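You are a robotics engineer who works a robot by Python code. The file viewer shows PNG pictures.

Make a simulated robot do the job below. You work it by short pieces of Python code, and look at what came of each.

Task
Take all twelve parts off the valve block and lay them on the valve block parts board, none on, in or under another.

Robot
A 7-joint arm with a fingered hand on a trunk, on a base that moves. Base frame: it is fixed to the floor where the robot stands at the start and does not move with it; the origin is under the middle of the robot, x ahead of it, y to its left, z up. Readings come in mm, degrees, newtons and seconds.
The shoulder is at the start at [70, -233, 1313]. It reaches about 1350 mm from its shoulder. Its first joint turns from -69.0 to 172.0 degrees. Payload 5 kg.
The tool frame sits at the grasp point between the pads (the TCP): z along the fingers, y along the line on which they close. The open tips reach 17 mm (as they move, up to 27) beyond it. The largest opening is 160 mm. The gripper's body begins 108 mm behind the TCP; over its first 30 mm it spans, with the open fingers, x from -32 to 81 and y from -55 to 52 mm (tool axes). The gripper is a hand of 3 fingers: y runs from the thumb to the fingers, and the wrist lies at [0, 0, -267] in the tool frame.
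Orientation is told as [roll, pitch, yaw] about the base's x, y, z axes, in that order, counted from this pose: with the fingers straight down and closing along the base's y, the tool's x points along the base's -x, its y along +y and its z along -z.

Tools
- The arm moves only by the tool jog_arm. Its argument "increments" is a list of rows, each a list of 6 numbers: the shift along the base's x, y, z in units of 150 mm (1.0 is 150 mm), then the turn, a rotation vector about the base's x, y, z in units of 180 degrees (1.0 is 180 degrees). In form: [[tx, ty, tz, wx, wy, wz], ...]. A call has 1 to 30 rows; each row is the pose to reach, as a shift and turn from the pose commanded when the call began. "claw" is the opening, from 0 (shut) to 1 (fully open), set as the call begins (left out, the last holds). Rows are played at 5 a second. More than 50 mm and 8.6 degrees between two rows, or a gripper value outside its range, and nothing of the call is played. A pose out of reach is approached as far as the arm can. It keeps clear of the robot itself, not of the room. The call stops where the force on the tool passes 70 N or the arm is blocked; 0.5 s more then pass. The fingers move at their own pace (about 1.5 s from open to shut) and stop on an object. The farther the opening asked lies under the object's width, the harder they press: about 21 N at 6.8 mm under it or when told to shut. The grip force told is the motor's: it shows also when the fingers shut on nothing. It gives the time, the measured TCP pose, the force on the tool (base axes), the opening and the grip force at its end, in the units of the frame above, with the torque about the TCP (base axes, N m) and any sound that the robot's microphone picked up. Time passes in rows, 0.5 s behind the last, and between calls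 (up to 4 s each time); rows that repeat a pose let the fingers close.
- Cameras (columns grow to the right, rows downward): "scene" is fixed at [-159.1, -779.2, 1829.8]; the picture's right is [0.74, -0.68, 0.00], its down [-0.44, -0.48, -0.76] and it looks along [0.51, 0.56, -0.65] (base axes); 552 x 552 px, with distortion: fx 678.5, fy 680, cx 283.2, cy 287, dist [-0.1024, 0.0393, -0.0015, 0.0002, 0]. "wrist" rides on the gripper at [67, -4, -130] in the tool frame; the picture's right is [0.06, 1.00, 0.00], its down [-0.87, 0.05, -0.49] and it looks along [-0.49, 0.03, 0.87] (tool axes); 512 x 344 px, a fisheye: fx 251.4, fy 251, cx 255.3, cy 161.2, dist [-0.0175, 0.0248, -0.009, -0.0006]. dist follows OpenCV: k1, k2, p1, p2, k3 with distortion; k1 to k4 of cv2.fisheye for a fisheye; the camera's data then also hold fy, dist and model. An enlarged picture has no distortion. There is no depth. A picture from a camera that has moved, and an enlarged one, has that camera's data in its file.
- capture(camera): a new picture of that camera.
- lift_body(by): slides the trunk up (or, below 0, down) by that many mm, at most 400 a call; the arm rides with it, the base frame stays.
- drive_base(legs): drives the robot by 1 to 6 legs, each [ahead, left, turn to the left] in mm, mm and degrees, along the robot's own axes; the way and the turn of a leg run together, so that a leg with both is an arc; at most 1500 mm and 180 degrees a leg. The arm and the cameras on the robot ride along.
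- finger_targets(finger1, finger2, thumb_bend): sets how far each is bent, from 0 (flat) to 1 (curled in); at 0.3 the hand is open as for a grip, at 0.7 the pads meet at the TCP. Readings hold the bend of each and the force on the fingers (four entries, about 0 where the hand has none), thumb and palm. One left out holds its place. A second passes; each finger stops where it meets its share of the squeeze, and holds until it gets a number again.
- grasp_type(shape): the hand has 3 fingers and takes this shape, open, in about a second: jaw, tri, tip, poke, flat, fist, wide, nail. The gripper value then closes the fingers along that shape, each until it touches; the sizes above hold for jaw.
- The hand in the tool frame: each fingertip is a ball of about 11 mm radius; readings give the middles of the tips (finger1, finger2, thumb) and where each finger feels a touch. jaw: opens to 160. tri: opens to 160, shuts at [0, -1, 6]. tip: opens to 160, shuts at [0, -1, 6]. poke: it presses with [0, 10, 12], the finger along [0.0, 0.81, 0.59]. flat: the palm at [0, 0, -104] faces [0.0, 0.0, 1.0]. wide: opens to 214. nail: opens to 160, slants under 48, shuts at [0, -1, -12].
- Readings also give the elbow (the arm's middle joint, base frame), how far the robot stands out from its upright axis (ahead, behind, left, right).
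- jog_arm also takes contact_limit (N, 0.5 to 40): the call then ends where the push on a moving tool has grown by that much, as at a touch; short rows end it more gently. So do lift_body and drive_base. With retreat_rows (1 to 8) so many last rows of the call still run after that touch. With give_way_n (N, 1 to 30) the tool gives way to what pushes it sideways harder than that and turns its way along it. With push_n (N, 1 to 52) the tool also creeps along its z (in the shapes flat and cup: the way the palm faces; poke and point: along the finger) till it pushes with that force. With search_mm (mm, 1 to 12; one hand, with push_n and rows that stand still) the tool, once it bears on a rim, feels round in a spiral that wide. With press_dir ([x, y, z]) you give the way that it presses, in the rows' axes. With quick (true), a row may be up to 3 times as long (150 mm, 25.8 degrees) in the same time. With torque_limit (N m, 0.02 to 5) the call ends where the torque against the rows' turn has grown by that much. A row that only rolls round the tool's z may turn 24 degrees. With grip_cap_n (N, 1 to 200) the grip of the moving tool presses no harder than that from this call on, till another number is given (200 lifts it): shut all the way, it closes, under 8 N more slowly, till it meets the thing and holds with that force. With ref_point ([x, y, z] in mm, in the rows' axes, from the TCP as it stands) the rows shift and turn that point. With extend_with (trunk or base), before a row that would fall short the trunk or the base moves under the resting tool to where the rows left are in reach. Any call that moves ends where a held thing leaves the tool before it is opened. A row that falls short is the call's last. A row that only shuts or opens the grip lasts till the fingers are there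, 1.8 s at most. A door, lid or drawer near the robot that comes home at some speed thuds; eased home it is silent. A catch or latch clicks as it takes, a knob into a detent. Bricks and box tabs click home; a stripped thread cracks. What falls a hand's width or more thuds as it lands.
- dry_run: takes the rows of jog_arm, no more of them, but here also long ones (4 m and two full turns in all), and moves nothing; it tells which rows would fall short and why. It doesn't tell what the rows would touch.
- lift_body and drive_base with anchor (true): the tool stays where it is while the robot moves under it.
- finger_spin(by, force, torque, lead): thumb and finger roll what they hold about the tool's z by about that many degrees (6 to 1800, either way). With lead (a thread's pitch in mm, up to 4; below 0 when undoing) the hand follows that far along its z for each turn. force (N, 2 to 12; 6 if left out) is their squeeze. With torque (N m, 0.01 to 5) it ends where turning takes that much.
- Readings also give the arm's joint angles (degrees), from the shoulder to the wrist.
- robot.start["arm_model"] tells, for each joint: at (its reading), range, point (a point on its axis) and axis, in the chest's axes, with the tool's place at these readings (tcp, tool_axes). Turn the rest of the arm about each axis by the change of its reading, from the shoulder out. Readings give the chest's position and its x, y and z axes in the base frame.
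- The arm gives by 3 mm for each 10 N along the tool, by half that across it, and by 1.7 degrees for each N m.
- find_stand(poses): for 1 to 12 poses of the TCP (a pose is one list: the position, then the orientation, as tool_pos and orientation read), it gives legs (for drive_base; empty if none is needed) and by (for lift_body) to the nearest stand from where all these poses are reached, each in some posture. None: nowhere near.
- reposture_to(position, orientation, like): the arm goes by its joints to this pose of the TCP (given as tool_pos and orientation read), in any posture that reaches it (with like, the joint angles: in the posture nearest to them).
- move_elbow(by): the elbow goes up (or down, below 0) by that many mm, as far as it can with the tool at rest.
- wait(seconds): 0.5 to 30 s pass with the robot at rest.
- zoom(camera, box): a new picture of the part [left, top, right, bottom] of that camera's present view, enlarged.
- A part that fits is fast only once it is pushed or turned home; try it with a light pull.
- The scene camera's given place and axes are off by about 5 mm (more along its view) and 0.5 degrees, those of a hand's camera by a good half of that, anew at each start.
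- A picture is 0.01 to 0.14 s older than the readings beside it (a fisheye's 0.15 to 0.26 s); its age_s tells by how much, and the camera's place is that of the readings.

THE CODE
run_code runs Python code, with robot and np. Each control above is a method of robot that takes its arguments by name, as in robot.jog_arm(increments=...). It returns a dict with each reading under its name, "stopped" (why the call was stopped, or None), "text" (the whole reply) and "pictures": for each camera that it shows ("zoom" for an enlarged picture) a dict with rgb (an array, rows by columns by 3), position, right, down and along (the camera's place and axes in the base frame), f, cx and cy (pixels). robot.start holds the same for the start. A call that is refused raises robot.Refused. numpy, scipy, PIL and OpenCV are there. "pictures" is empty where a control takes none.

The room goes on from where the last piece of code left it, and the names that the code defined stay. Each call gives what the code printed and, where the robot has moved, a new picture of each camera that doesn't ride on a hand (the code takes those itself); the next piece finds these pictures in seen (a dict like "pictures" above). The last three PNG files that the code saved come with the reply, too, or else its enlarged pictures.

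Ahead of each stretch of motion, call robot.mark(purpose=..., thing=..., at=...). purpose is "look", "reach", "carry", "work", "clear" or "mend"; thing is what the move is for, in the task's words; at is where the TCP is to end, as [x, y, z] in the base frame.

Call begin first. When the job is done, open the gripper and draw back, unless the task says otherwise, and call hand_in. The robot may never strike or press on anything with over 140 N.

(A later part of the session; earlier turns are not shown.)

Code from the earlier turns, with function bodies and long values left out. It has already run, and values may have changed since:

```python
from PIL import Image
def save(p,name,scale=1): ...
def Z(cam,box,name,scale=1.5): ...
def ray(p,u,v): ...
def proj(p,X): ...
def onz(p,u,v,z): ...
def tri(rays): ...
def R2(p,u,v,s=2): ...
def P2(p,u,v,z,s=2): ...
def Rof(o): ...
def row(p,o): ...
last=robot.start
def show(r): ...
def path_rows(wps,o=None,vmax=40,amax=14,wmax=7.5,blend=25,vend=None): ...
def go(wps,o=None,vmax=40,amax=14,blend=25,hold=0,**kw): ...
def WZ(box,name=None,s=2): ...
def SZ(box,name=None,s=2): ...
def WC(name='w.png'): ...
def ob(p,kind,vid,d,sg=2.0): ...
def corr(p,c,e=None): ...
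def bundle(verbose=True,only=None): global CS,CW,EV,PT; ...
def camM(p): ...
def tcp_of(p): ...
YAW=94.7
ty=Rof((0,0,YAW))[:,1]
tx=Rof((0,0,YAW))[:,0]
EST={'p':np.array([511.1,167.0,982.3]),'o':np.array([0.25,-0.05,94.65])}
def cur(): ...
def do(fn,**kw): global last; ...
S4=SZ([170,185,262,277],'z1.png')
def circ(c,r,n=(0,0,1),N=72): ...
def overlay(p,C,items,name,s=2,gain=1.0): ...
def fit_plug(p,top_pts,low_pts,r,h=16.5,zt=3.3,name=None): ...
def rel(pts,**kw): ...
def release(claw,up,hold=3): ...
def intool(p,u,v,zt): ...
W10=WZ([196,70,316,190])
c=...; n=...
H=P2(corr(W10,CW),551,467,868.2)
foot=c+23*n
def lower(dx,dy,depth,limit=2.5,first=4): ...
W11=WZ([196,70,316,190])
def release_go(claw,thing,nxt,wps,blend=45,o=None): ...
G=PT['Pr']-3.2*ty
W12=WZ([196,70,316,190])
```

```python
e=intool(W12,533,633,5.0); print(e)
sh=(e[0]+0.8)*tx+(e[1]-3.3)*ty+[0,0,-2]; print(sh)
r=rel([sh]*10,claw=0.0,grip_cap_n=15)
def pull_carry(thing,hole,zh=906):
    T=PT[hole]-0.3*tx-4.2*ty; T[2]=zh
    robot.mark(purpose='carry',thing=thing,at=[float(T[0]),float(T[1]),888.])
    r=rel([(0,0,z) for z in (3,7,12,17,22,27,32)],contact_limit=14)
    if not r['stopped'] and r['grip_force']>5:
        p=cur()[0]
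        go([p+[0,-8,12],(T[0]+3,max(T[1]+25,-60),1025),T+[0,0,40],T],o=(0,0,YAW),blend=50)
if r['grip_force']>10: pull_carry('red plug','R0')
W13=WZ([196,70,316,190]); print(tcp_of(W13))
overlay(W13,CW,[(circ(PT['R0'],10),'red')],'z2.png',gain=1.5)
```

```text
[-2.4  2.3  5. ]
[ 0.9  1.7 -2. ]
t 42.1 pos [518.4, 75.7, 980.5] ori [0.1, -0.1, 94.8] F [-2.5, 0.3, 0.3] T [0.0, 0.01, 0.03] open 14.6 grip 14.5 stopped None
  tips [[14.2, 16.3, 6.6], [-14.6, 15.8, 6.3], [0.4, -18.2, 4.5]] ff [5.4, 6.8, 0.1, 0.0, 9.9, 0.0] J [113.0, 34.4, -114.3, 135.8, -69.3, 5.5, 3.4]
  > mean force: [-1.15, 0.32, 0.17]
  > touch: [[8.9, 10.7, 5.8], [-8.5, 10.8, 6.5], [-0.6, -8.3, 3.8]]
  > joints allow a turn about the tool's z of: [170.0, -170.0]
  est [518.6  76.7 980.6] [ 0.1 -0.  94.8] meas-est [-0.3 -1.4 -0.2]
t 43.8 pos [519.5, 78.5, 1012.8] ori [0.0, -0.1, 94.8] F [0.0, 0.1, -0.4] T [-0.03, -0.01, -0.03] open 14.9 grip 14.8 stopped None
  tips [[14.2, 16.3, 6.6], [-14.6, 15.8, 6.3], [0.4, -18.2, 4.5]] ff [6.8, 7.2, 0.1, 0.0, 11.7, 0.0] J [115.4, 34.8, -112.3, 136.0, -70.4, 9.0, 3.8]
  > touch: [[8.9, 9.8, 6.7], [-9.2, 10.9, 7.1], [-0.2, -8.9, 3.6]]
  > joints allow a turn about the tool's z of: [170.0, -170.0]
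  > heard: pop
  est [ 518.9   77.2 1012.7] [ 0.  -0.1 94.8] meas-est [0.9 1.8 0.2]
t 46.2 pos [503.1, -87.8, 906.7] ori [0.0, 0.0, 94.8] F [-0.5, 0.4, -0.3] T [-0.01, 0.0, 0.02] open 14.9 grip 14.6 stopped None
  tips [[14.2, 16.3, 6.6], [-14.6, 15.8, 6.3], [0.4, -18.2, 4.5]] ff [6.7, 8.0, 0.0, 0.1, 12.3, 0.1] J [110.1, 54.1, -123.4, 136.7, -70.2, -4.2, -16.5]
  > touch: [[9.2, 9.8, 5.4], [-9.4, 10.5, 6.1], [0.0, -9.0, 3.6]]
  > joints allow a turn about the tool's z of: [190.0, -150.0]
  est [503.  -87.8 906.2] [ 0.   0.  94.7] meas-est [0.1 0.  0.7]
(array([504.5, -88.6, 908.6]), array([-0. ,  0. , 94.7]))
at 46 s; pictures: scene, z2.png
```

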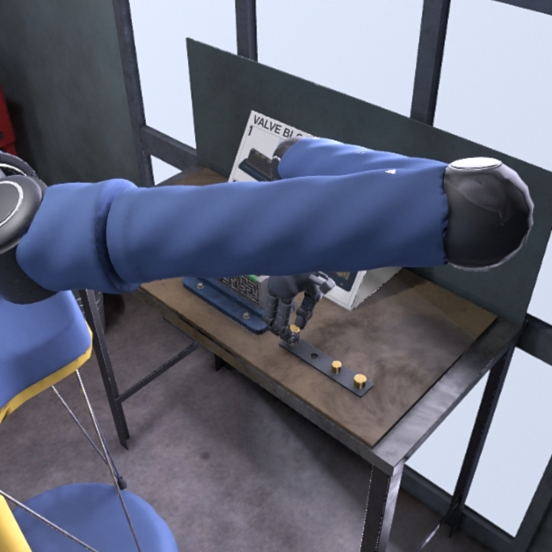

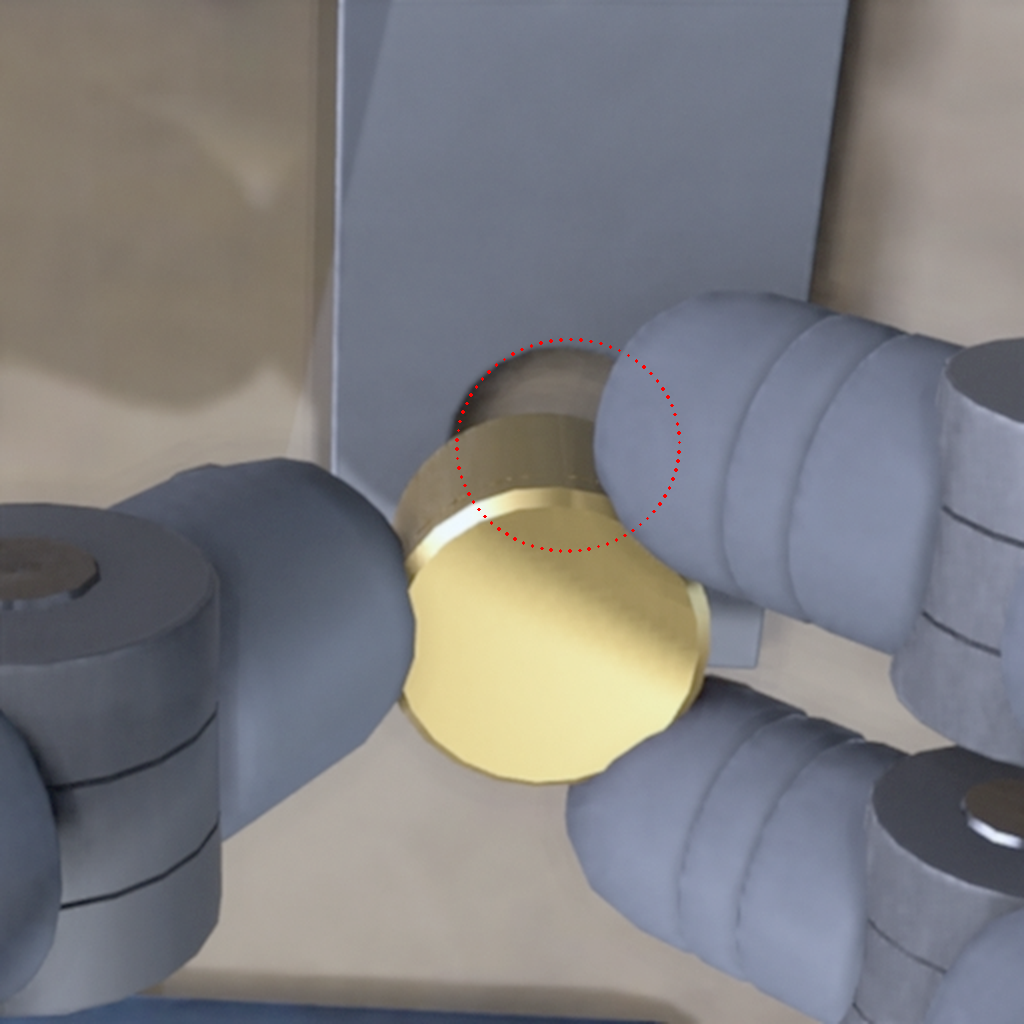

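```python
c,n,tp=fit_plug(W13,[(550,488),(470,506),(410,562),(710,635),(690,712),(540,785),(450,760),(402,705)],[(548,413),(470,432),(397,510)],12,zt=2.3)
H=P2(corr(W13,CW),563,453,868.2); foot=c+23*n; d=H-foot; print('foot',foot,'hole',H,d)
if np.hypot(d[0],d[1])<4:
    lower(d[0],d[1],c[2]-885.3)
W14=WZ([196,70,316,190],'z2.png'); print(tcp_of(W14))
```

```text
plug in tool [-1.58  3.38  1.82 -0.02 -0.03] tilt deg [-1.38 -1.8 ] res [-0.1  0.7 -0.4 -0.8  1.1 -0.6  0.8 -0.4  0.5 -0.6  0.4 -0.5 -0.2 -0.2]
foot [501.7 -86.8 883.8] hole [499.2 -87.9 868.2] [ -2.5  -1.2 -15.6]
t 48.0 pos [503.1, -89.7, 887.1] ori [0.1, -0.1, 94.8] F [1.0, 1.3, 0.3] T [-0.01, 0.0, -0.02] open 14.9 grip 14.9 stopped stopped in row 7: the force on the tool changed by as much as was asked; the commanded pose now lies on the row's line, as far along as the tool got
  tips [[14.2, 16.3, 6.6], [-14.6, 15.8, 6.3], [0.4, -18.2, 4.5]] ff [6.9, 8.8, 0.1, 0.0, 13.0, 0.0] J [107.9, 54.1, -123.8, 136.1, -69.4, -6.3, -17.2]
  > touch: [[8.8, 10.2, 6.3], [-9.3, 11.6, 5.7], [-0.7, -9.3, 4.0]]
  > joints allow a turn about the tool's z of: [190.0, -150.0]
  > stopped in row 7: the force on the tool changed by as much as was asked; the commanded pose now lies on the row's line, as far along as the tool got
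  est [503.1 -89.7 887.1] [ 0.1 -0.1 94.8] meas-est [ 2.6 -0.7  4.4]
(array([502.9, -87.6, 888.8]), array([ 0. , -0. , 94.6]))
at 48 s; pictures: scene, z2.png
```

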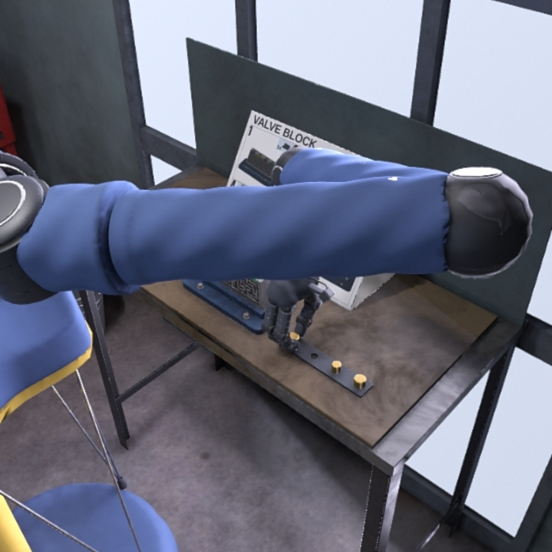

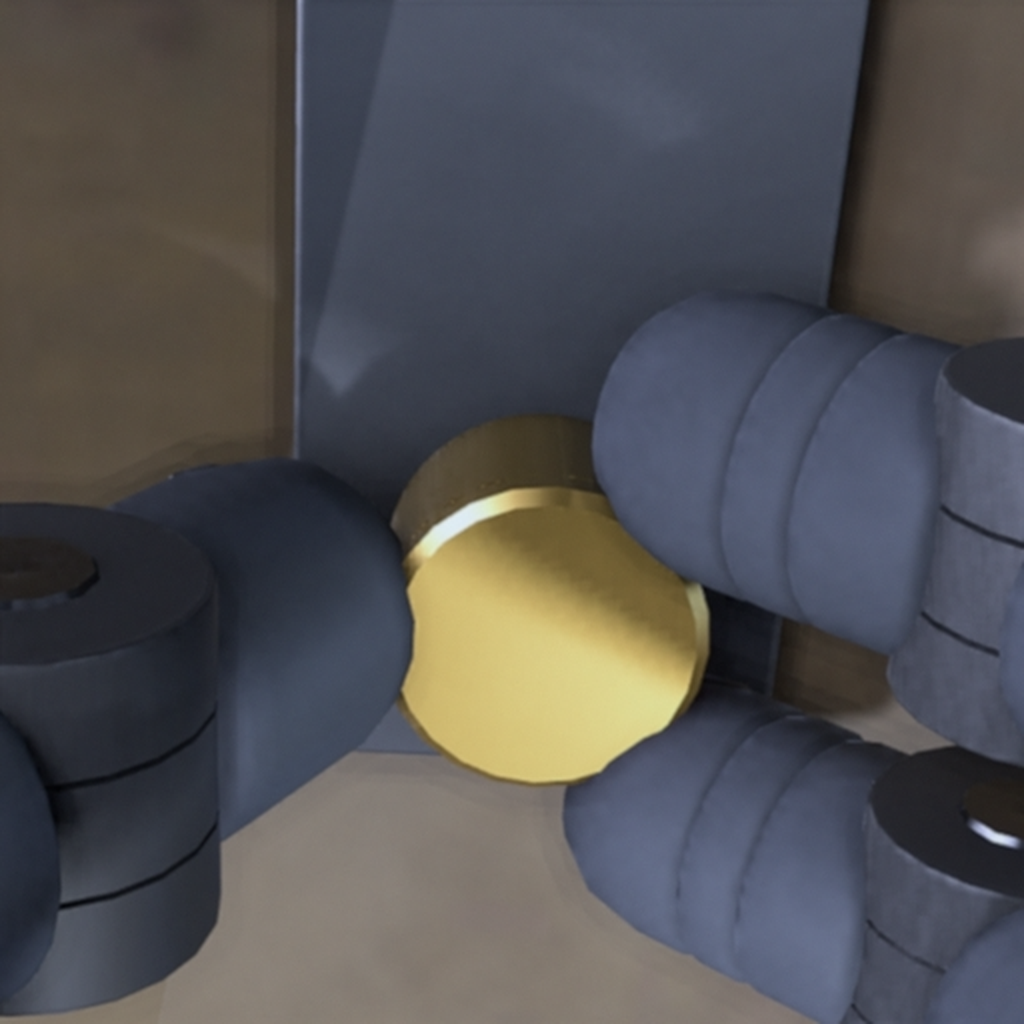

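```python
EST['p']=np.array([502.0,-89.0,887.6]); EST['o']=np.array([0,0,94.7])
G=PT['Pg']-3.3*ty+[1,1.3,0]; G[2]=981.5
release_go(0.27,'red plug','green plug',[(506,-75,1025),G+[0,0,43],G],blend=45)
W15=WZ([196,70,316,190]); print(tcp_of(W15)); overlay(W15,CW,[(circ(PT['Pg']-[0,0,.6],10),'blue')],'z2.png')
```

```text
t 50.5 pos [500.3, -87.6, 916.4] ori [0.0, -0.1, 94.8] F [0.4, 0.1, 0.8] T [-0.01, -0.05, -0.01] open 43.5 grip 0.0 stopped None
  tips [[14.9, 32.4, 6.2], [-14.8, 31.2, 5.8], [-0.2, -32.5, 5.1]] ff [0.1, 0.0, 0.0, 0.0, 0.0, 0.0] J [110.4, 54.7, -122.2, 137.4, -71.3, -3.3, -16.2]
  > joints allow a turn about the tool's z of: [190.0, -150.0]
  est [501.5 -88.6 917.2] [ 0.  -0.  94.7] meas-est [-1.7  1.4 -1.2]
t 52.4 pos [524.6, 32.8, 981.1] ori [0.0, 0.0, 94.7] F [0.2, -0.4, 0.3] T [-0.01, 0.03, 0.0] open 43.5 grip 0.0 stopped None
  tips [[14.9, 32.4, 6.2], [-14.8, 31.2, 5.8], [-0.2, -32.5, 5.1]] ff [0.0, 0.0, 0.1, 0.1, 0.0, 0.0] J [116.3, 38.6, -118.9, 136.3, -67.7, 5.5, -1.3]
  > joints allow a turn about the tool's z of: [170.0, -170.0]
  est [523.5  33.1 981.4] [ 0.   0.  94.7] meas-est [ 1.5 -0.4 -0.4]
(array([526. ,  31.7, 982.1]), array([-0.3,  0.2, 94.6]))
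at 52 s; pictures: scene, z2.png
```

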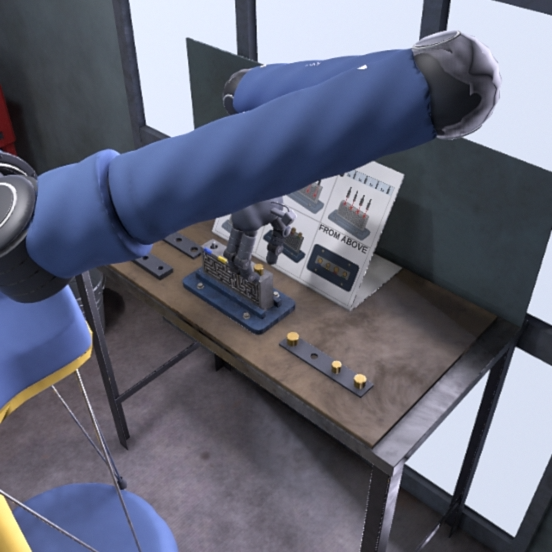

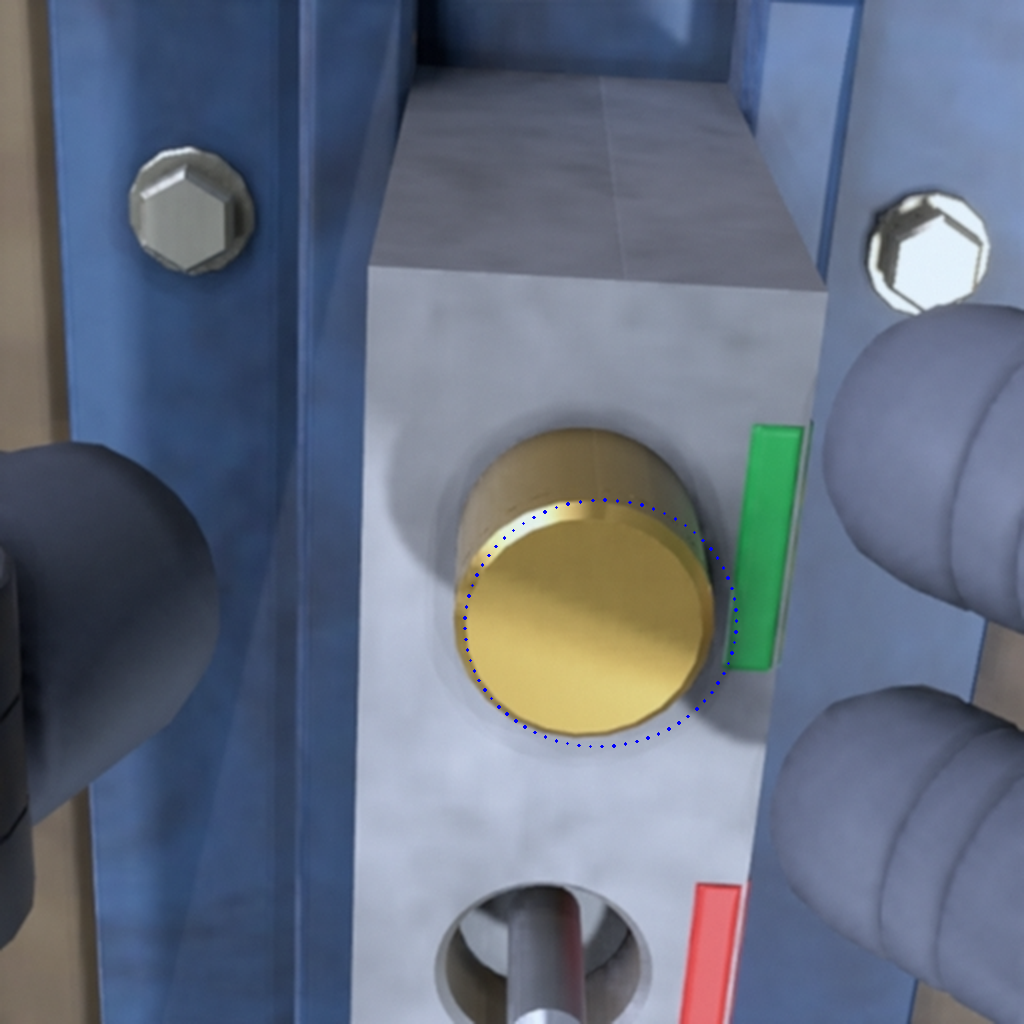

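```python
e=intool(W15,585,619,2.5); print(e)
sh=(e[0]+0.8)*tx+(e[1]-3.5)*ty; print(sh)
r=rel([sh]*10,claw=0.0,grip_cap_n=15)
if r['grip_force']>10: pull_carry('green plug','R1')
W16=WZ([196,70,316,190]); print(tcp_of(W16))
overlay(W16,CW,[(circ(PT['R1'],8),'red')],'z2.png',gain=1.5)
```

```text
[0.2 5.9 2.5]
[-2.4 -1.2  0. ]
t 54.8 pos [522.2, 32.8, 982.6] ori [0.0, -0.1, 94.7] F [-1.0, 0.5, -0.6] T [0.01, 0.02, -0.03] open 10.7 grip 10.9 stopped None
  tips [[14.9, 11.6, 5.0], [-15.4, 14.2, 5.8], [-0.8, -16.7, 4.1]] ff [3.5, 4.3, 0.0, 0.0, 7.3, 0.0] J [116.3, 38.8, -118.9, 136.6, -67.7, 5.3, -1.2]
  > mean force: [-0.08, 0.04, 0.03]
  > touch: [[7.5, 7.2, 4.7], [-8.9, 8.4, 6.6], [-0.3, -6.6, 3.7]]
  > joints allow a turn about the tool's z of: [170.0, -170.0]
  est [521.5  32.2 981.7] [ 0.  -0.  94.7] meas-est [1.  0.9 1.2]
t 56.7 pos [520.3, 32.0, 1012.6] ori [-0.1, -0.1, 94.7] F [-0.1, 0.3, -1.0] T [-0.03, -0.01, 0.01] open 9.6 grip 14.1 stopped None
  tips [[15.4, 11.0, 5.4], [-14.7, 13.2, 5.7], [-0.5, -16.2, 3.8]] ff [6.5, 7.3, 0.1, 0.1, 10.7, 0.0] J [118.9, 39.4, -116.9, 137.1, -69.0, 9.1, -0.8]
  > touch: [[8.0, 7.7, 6.0], [-8.8, 8.8, 6.4], [-1.2, -6.8, 5.4]]
  > joints allow a turn about the tool's z of: [170.0, -170.0]
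  > heard: pop
  est [ 521.1   32.1 1013.4] [-0.  -0.1 94.7] meas-est [-1.2 -0.2 -1.1]
t 58.9 pos [505.6, -142.2, 905.8] ori [-0.1, 0.0, 94.7] F [-0.2, 0.5, -1.0] T [0.02, -0.03, 0.0] open 8.9 grip 14.9 stopped None
  tips [[15.4, 11.0, 5.4], [-14.7, 13.2, 5.7], [-0.5, -16.2, 3.8]] ff [6.9, 8.6, 0.0, 0.0, 12.4, 0.0] J [114.2, 59.9, -128.7, 135.2, -69.5, -4.0, -24.3]
  > touch: [[8.3, 6.9, 6.1], [-9.7, 9.1, 6.9], [-0.7, -7.0, 5.0]]
  > joints allow a turn about the tool's z of: [190.0, -140.0]
  est [ 506.9 -142.5  905.9] [-0.   0.  94.7] meas-est [-1.9  0.5 -0.2]
(array([ 506.8, -142.3,  905.4]), array([-0.2, -0. , 94.6]))
at 59 s; pictures: scene, z2.png
```

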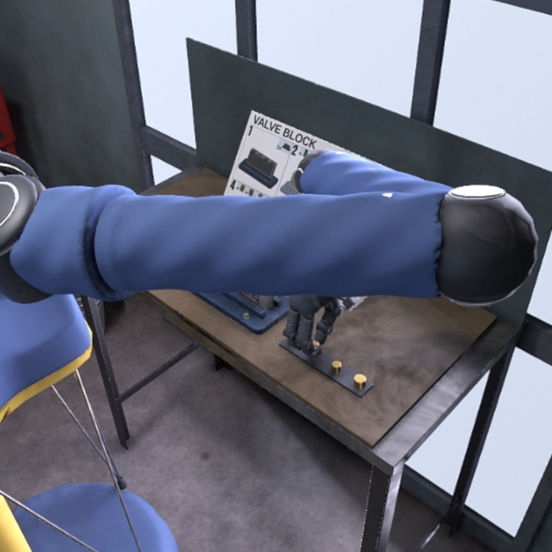

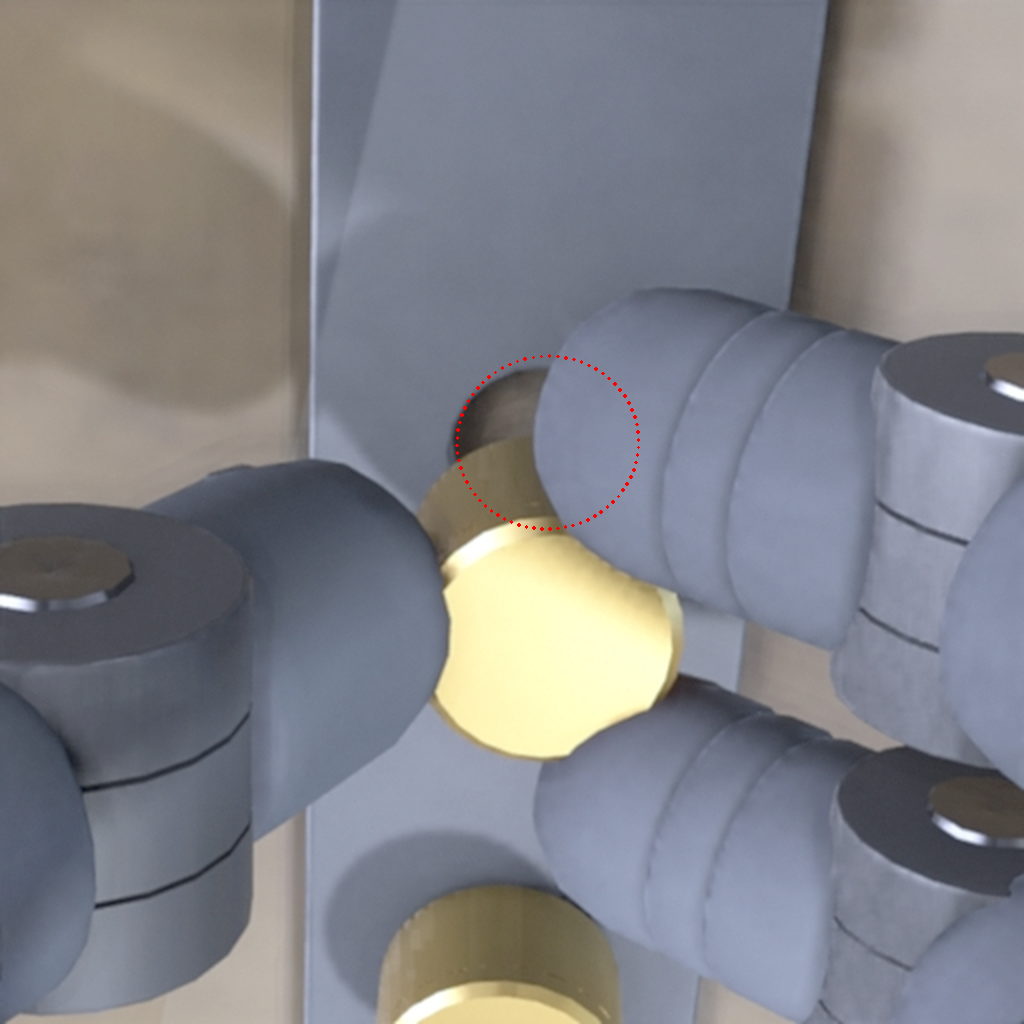

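```python
c,n,tp=fit_plug(W16,[(545,517),(490,529),(442,563),(682,630),(664,698),(540,759),(470,742),(434,708)],[(530,437),(465,458),(420,505)],9.85,zt=2.3)
H=P2(corr(W16,CW),541,453,868.2); foot=c+23*n; d=H-foot; print('foot',foot,'hole',H,d)
if np.hypot(d[0],d[1])<4:
    lower(d[0],d[1],c[2]-885.6)
W17=WZ([196,70,316,190],'z2.png'); print(tcp_of(W17))
```

```text
plug in tool [-1.3   3.26  1.31 -0.01 -0.06] tilt deg [-0.68 -3.4 ] res [-0.5  0.2  0.8  0.3  1.1 -0.8  0.6 -0.   0.  -0.3  0.6 -1.  -0.1 -0.4]
foot [ 504.9 -140.9  881.2] hole [ 503.8 -142.4  868.2] [ -1.1  -1.5 -13. ]
t 60.7 pos [505.6, -144.2, 889.6] ori [-0.1, -0.1, 94.7] F [0.3, 0.6, 0.6] T [-0.01, -0.01, -0.02] open 8.9 grip 15.2 stopped stopped in row 6: the force on the tool changed by as much as was asked; the commanded pose now lies on the row's line, as far along as the tool got
  tips [[15.4, 11.0, 5.4], [-14.7, 13.2, 5.7], [-0.5, -16.2, 3.8]] ff [7.1, 9.0, 0.0, 0.0, 12.3, 0.1] J [112.3, 59.9, -128.9, 134.5, -68.6, -5.8, -25.0]
  > touch: [[7.1, 7.0, 6.1], [-8.9, 8.6, 6.9], [-1.5, -6.9, 4.9]]
  > joints allow a turn about the tool's z of: [190.0, -140.0]
  > stopped in row 6: the force on the tool changed by as much as was asked; the commanded pose now lies on the row's line, as far along as the tool got
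  est [ 505.6 -144.2  889.6] [-0.1 -0.1 94.7] meas-est [-0.3 -0.1  3.2]
(array([ 506.7, -143.6,  889.1]), array([-0.2,  0.1, 94.6]))
at 61 s; pictures: scene, z2.png
```

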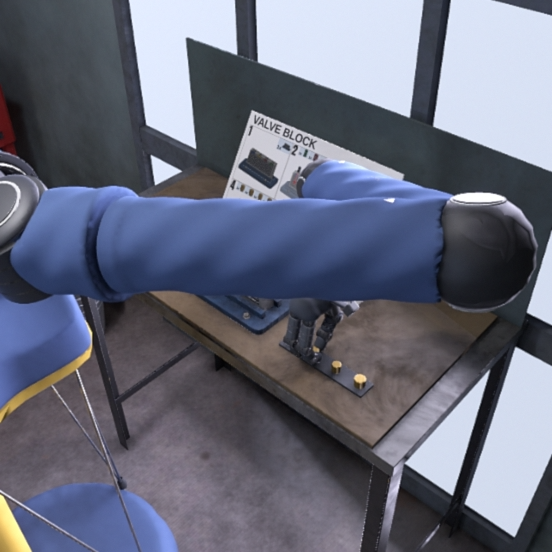

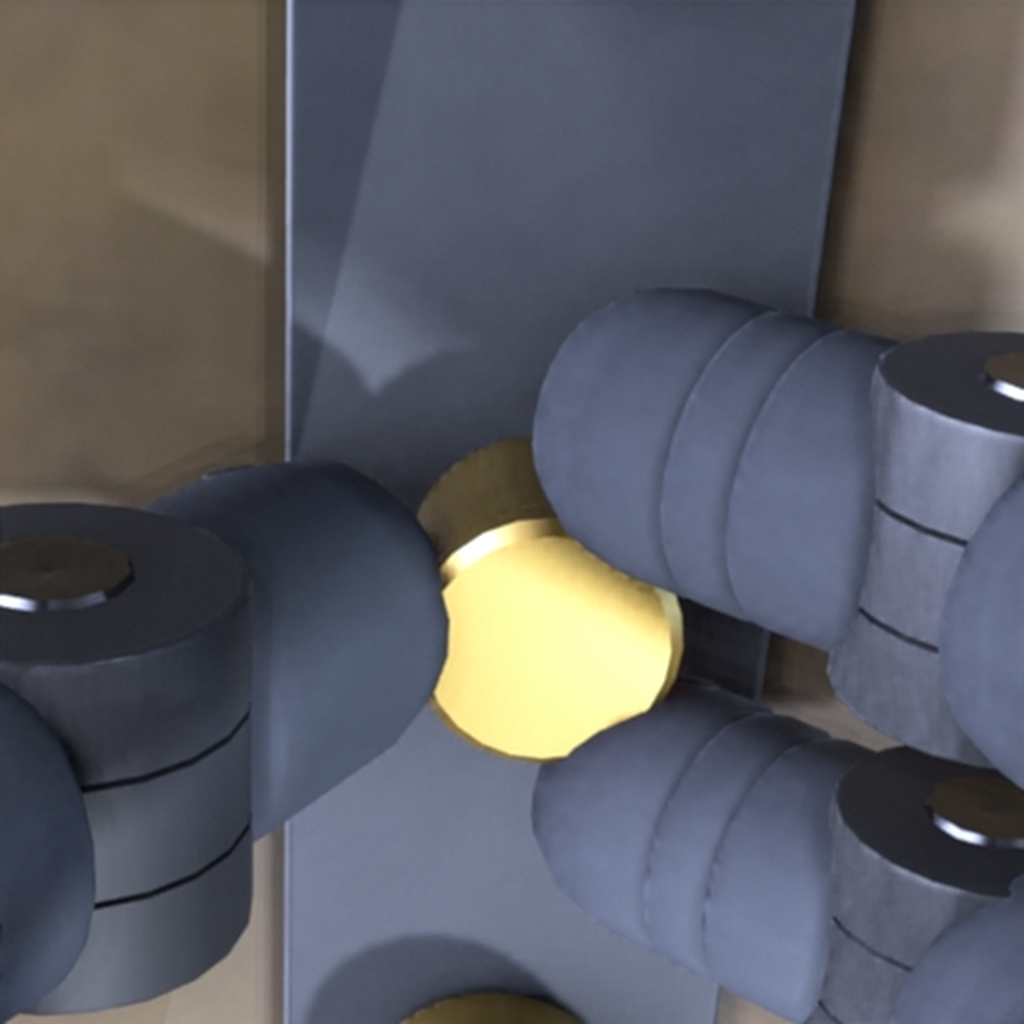

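```python
EST['p']=np.array([505.7,-144.1,889.2]); EST['o']=np.array([-0.1,0,94.7])
robot.mark(purpose='clear',thing='green plug',at=[506,-144,920])
release(0.27,(6,16,30))
for k,dz in (('Pb',0),):
    q=corr(S4,CS)
    for z in (963.3,972,974,976): print(z,proj(q,[PT[k][0],PT[k][1],z])*2+.5)
overlay(S4,CS,[(circ([PT['Pb'][0],PT['Pb'][1],963.3],9),'red'),(circ([PT['Pb'][0],PT['Pb'][1],974],3.5),'blue')],'z1.png',s=4)
im=Image.open('z1.png').crop((750,1200,1350,1700)).resize((1200,1000),Image.LANCZOS); im.save('z1.png')
```

```text
t 63.2 pos [503.4, -143.4, 917.9] ori [-0.2, -0.2, 94.7] F [-1.2, -0.6, -0.2] T [0.01, 0.01, 0.0] open 43.7 grip 0.1 stopped None
  tips [[15.3, 32.7, 6.2], [-15.3, 32.8, 5.4], [0.5, -33.6, 4.9]] ff [0.1, 0.1, 0.0, 0.1, 0.0, 0.0] J [114.8, 60.7, -127.3, 135.8, -71.0, -2.8, -24.2]
  > joints allow a turn about the tool's z of: [190.0, -140.0]
  est [ 505.  -143.9  918.8] [-0.1 -0.1 94.7] meas-est [-2.3  0.7 -1.3]
963.3 [525.9 736.6]
972 [522.3 697. ]
974 [521.5 687.9]
976 [520.6 678.8]
at 63 s; pictures: scene, z1.png
```

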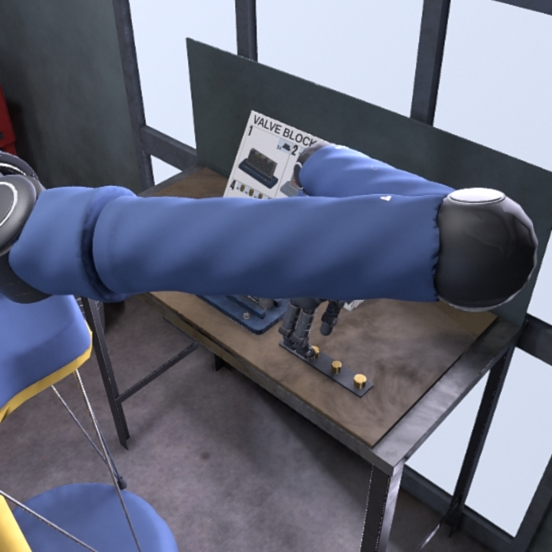

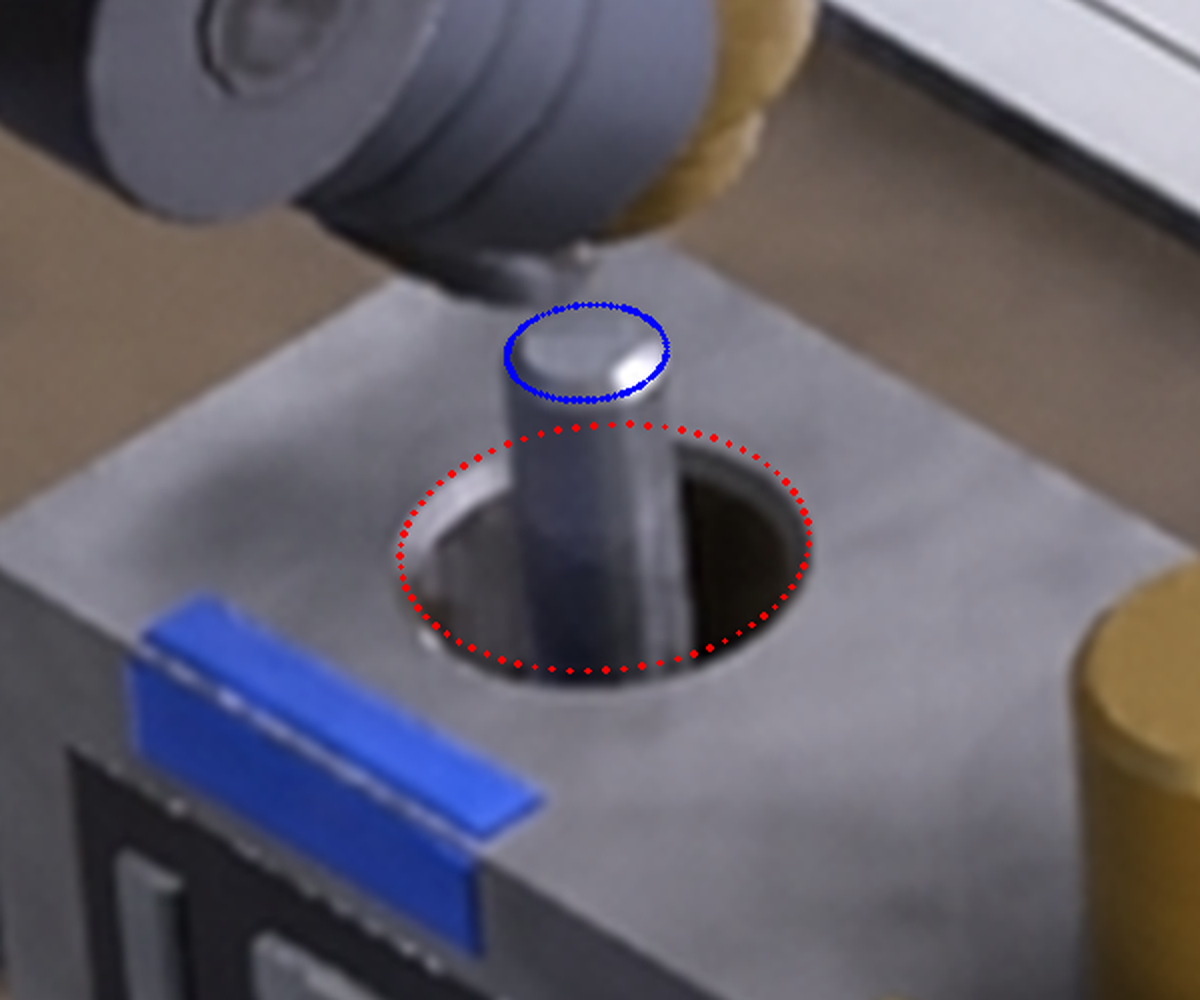

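```python
BORE={k:np.array([PT['P'+k][0],PT['P'+k][1],962.5]) for k in 'byrg'}
robot.mark(purpose='reach',thing='green spool',at=[float(BORE['g'][0]),float(BORE['g'][1]),970.])
do(robot.grasp_type,shape='nail')
G=BORE['g']+[0,0,50]
go([(506,-110,1020),G+[0,-15,12],G],o=(0,0,YAW),claw=0.13,blend=60)
W18=WZ([176,40,336,200],'z2.png'); print(tcp_of(W18))
S18=SZ([212,205,304,297],'z1.png')
WC()
```

```text
t 64.1 pos [506.4, -143.9, 917.8] ori [-0.1, -0.1, 94.7] F [0.4, -0.1, -0.1] T [-0.02, -0.02, 0.01] open 158.8 grip 0.0 stopped None
  tips [[15.5, 89.6, 6.7], [-15.5, 86.3, 6.4], [-0.1, -88.3, 6.3]] ff [0.1, 0.1, 0.1, 0.0, 0.1, 0.0] J [114.8, 60.5, -127.2, 135.6, -71.0, -2.7, -24.2]
  est [ 505.4 -143.9  918.5] [-0.1 -0.1 94.7] meas-est [ 1.4 -0.  -1. ]
t 66.2 pos [521.2, 30.7, 1012.5] ori [-0.2, 0.1, 94.6] F [0.3, -0.5, 0.0] T [-0.01, 0.01, 0.01] open 42.4 grip 0.1 stopped None
  tips [[14.3, 24.4, -11.6], [-15.1, 25.0, -12.5], [-0.3, -34.3, -12.0]] ff [0.1, 0.0, 0.1, 0.0, 0.0, 0.0] J [118.1, 39.5, -116.5, 137.1, -69.5, 8.6, -0.8]
  > joints allow a turn about the tool's z of: [170.0, -170.0]
  est [ 519.5   31.4 1012.5] [-0.1  0.  94.7] meas-est [ 2.4 -1.   0. ]
(array([ 521.9,   33.2, 1012.5]), array([-0.2,  0.1, 94.6]))
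at 66 s; pictures: scene, z2.png, z1.png, w.png
```

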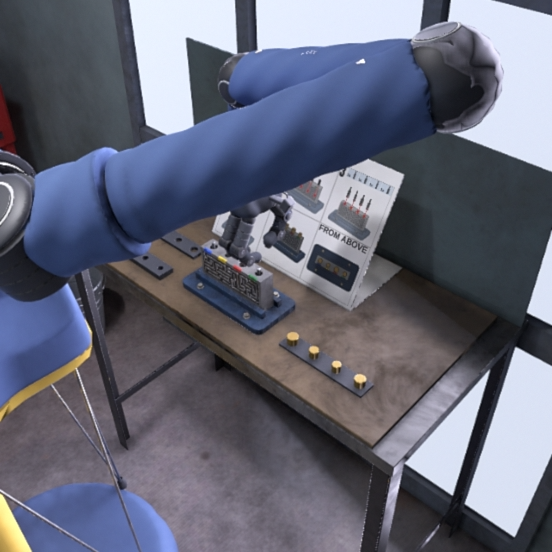

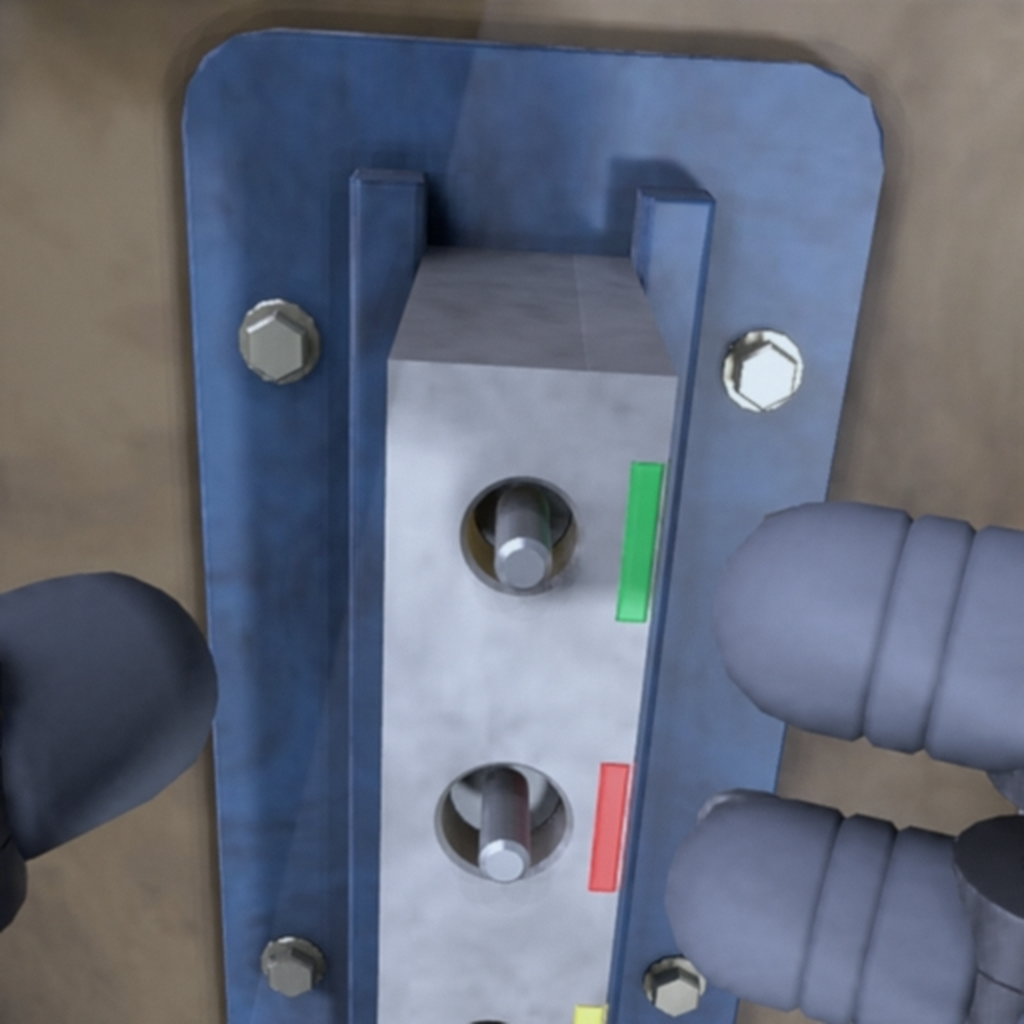

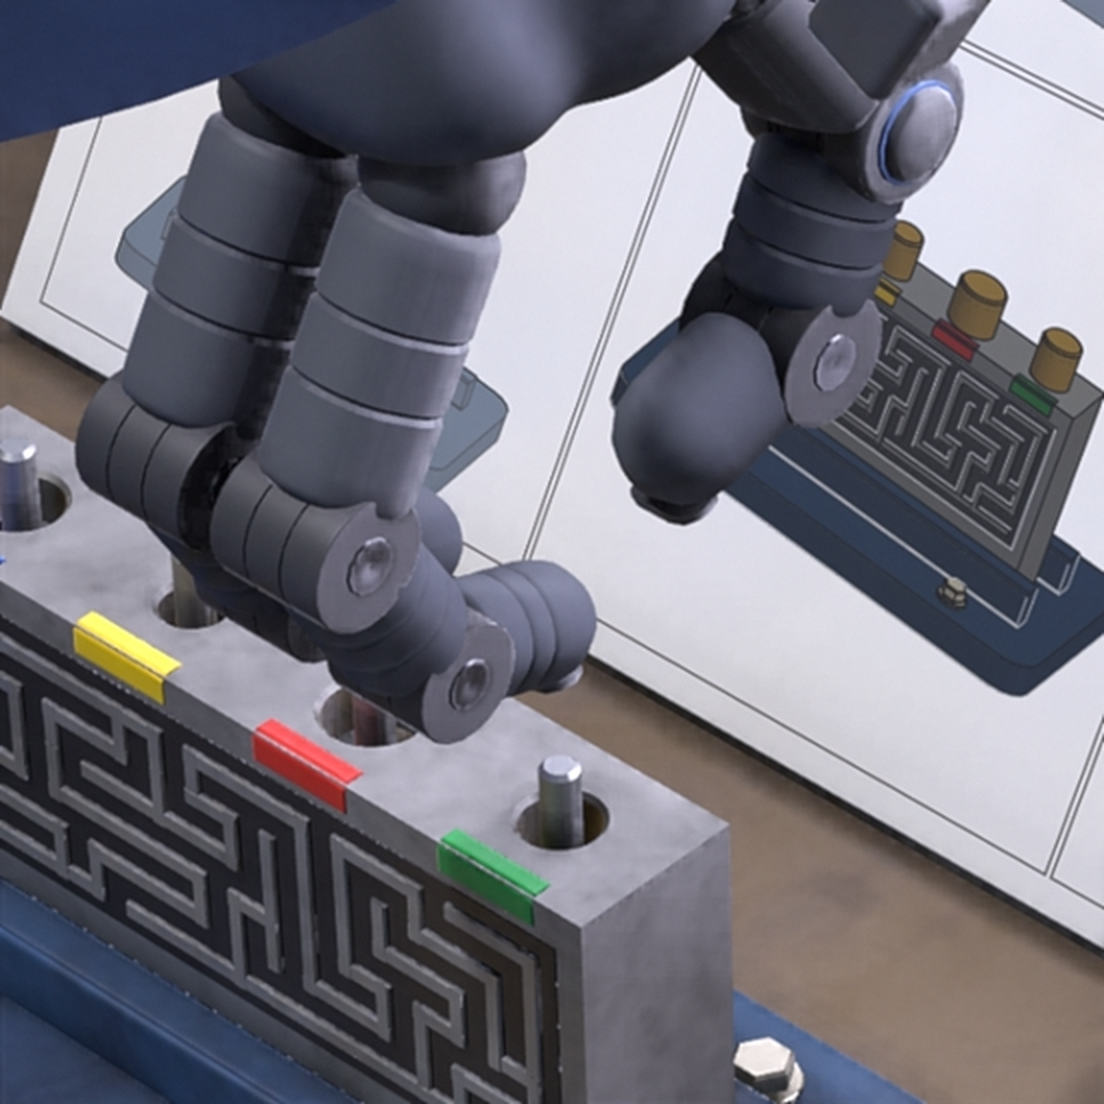

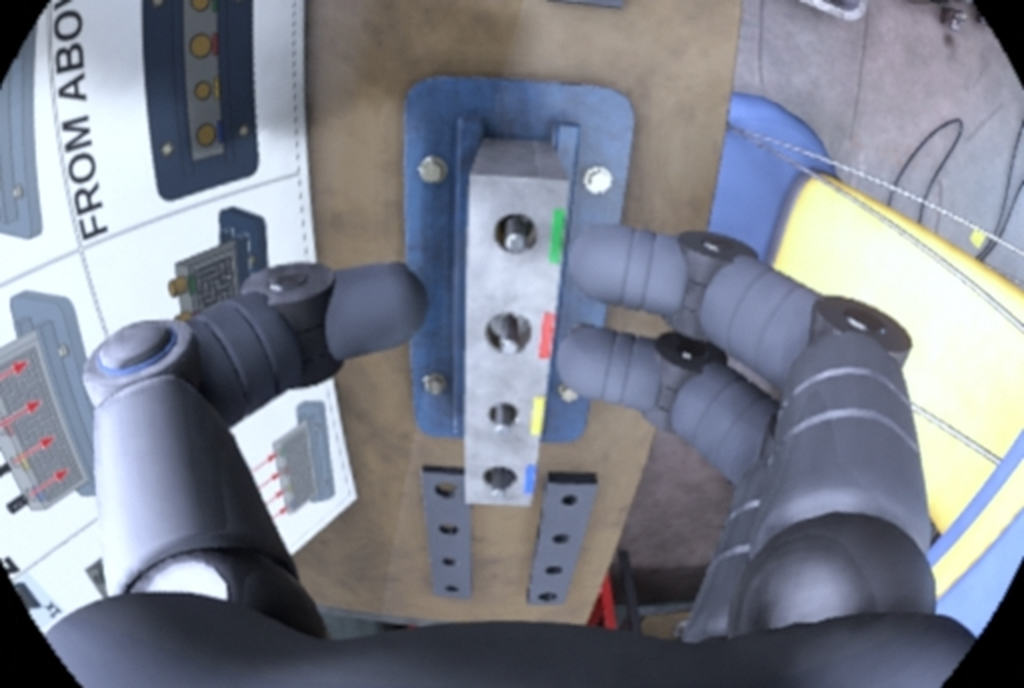

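```python
print(last['text'])
W18=WZ([176,40,336,200],'z2.png'); print(tcp_of(W18))
S18=SZ([212,205,304,297],'z1.png')
print(robot.dry_run(increments=[[0,0,0,0,0,0]])['text'])
```

```text
time_s: 66.2
tool_pos: [521.2, 30.7, 1012.5]
orientation: [-0.2, 0.1, 94.6]
wrist_force: [0.3, -0.5, 0.0]
wrist_torque: [-0.01, 0.01, 0.01]
opening: 42.4
grip_force: 0.1
shape: nail
bend: [0.68, 0.68, 0.95]
finger forces: [0.1, 0.0, 0.1, 0.0, 0.0, 0.0]
fingertips: [[14.3, 24.4, -11.6], [-15.1, 25.0, -12.5], [-0.3, -34.3, -12.0]]
joint angles: [118.1, 39.5, -116.5, 137.1, -69.5, 8.6, -0.8]
elbow: [468.4, -361.5, 1515.0]
joints allow a turn about the tool's z of: [170.0, -170.0]
trunk travel left (down, up): [-708.0, 232.0]
robot x, y, heading: [-13.6, 201.4, -0.3]
stands out: [628.0, 280.0, 280.0, 664.0]
chest position: [-4.3, 198.8, 1317.5]
chest axes: [[1.0, -0.005, -0.004], [0.005, 1.0, 0.0039], [0.004, -0.004, 1.0]]
(array([ 522. ,   33.7, 1012.7]), array([-0.2,  0. , 94.7]))
every row is in reach
fingertips at the last pose, as now bent (base frame): [[498.0, 15.0, 1025.0], [497.0, 45.0, 1025.0], [549.0, 34.0, 1026.0]]
at 66 s; pictures: scene, z2.png, z1.png
```

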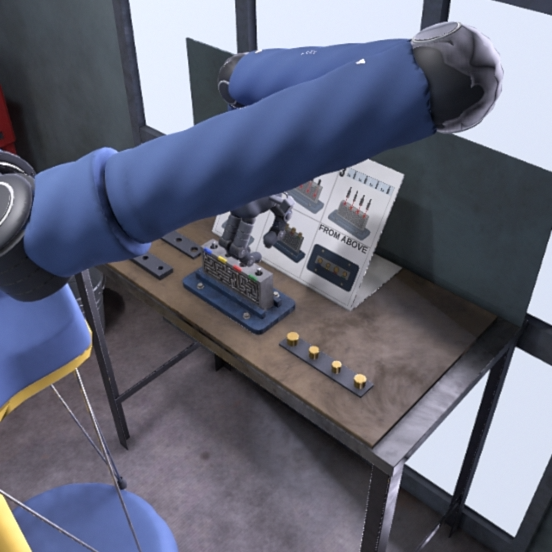

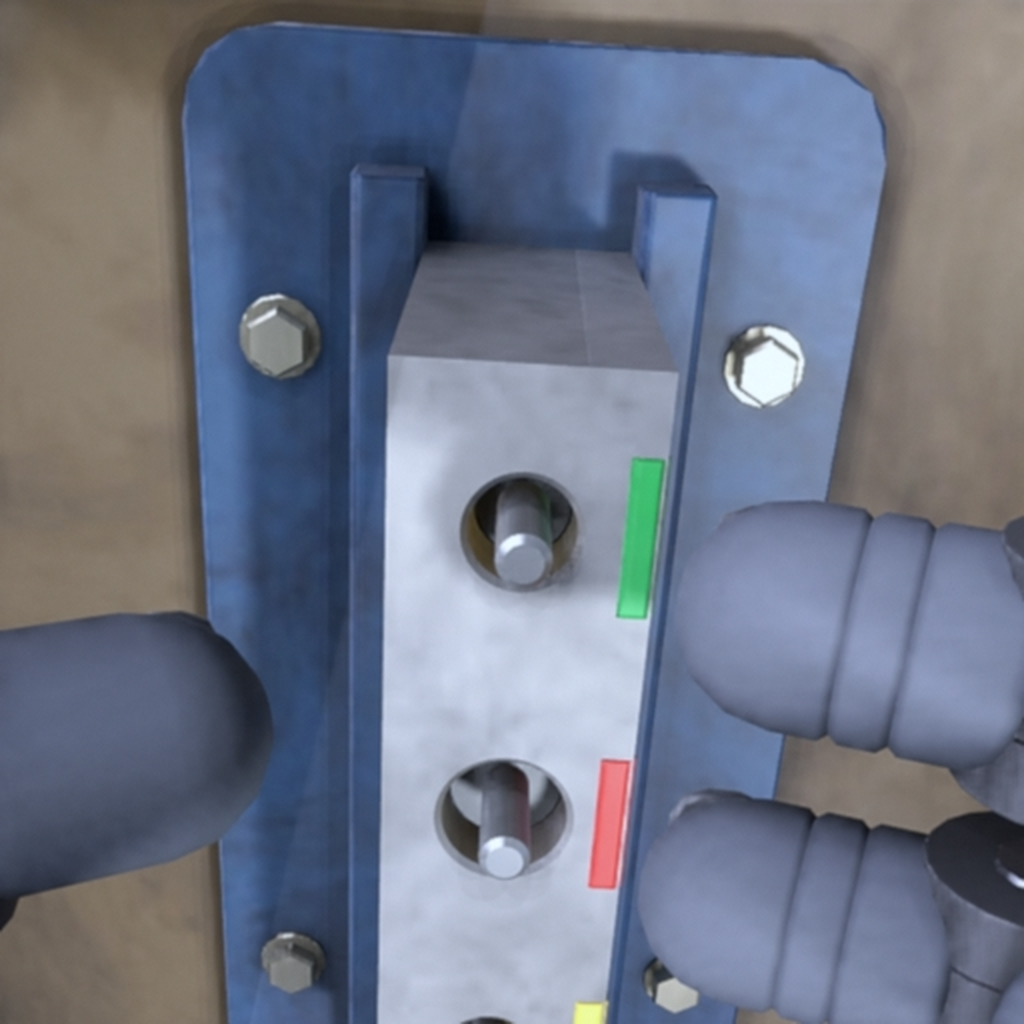

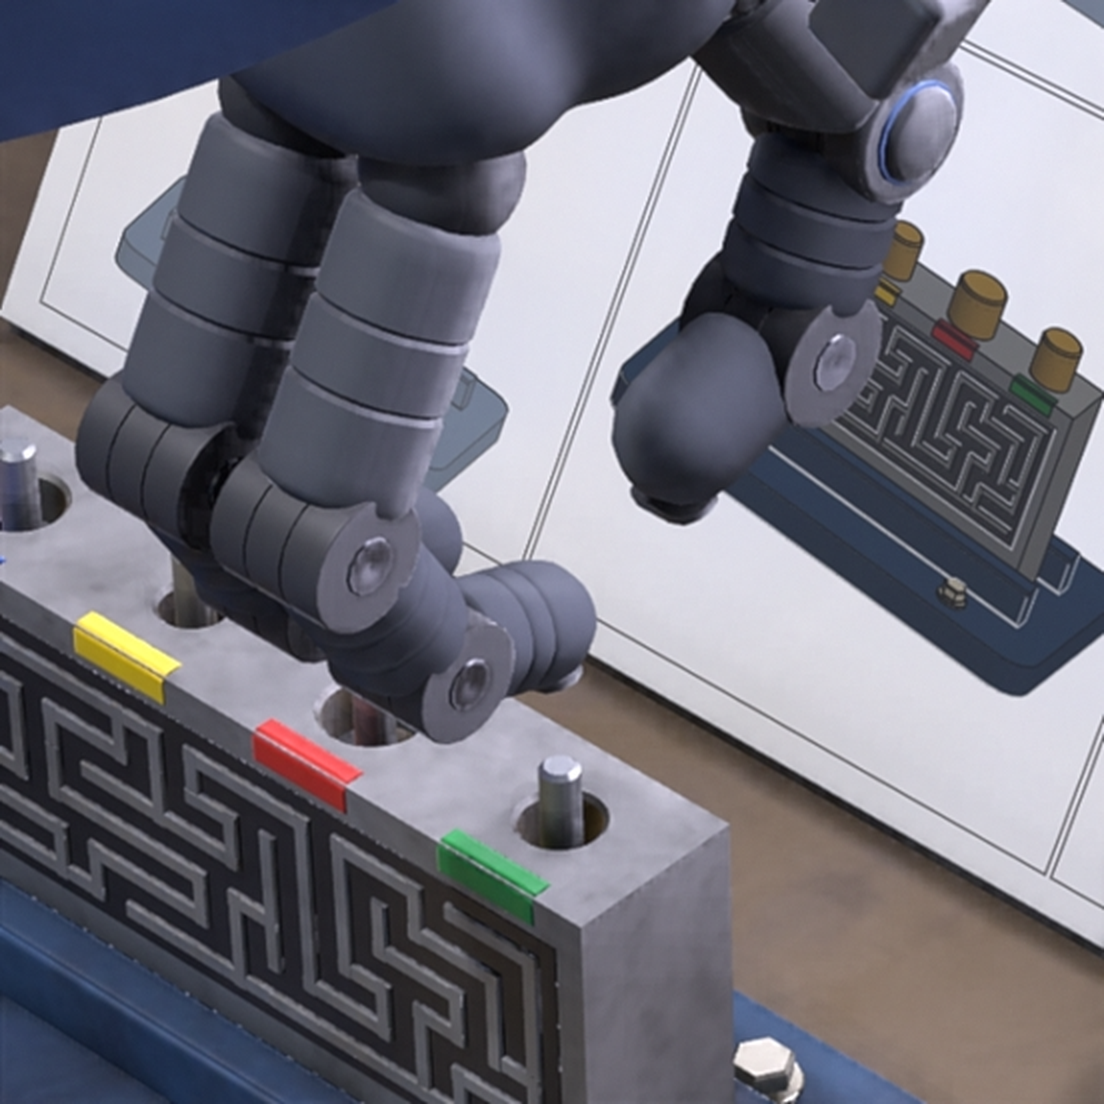

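```python
e=intool(W18,522,561,38.2); print('stem',e)
print('f1',intool(W18,795,620,-12.5),'f2',intool(W18,745,898,-12.5),'th',intool(W18,148,735,-13))
sh=(e[0]-6.8)*tx+(e[1]+0.7)*ty; print(sh)
G=cur()[0]+sh; G[2]=974
robot.mark(purpose='reach',thing='green spool',at=[float(G[0]),float(G[1]),963.])
go([G+[0,0,12],G],o=(0,0,YAW),vmax=12,amax=5,claw=0.11,blend=10)
```

```text
stem [-1.9  2.  38.2]
f1 [ 13.3  25.4 -12.5] f2 [-17.   25.3 -12.5] th [ -1.9 -33.5 -13. ]
[-3.4  8.4  0. ]
t 67.9 pos [516.0, 38.7, 975.0] ori [-0.2, 0.0, 94.6] F [0.1, -0.2, -0.3] T [-0.02, 0.01, 0.01] open 17.9 grip 0.0 stopped None
  tips [[14.9, 17.7, -11.8], [-15.2, 18.7, -11.5], [0.5, -21.0, -14.3]] ff [0.1, 0.0, 0.1, 0.1, 0.1, 0.0] J [114.8, 38.0, -118.0, 137.1, -68.0, 4.2, 0.3]
  > joints allow a turn about the tool's z of: [170.0, -170.0]
  est [516.1  39.5 974.3] [-0.1  0.  94.7] meas-est [-0.1 -1.1  1. ]
at 68 s; pictures: scene
```

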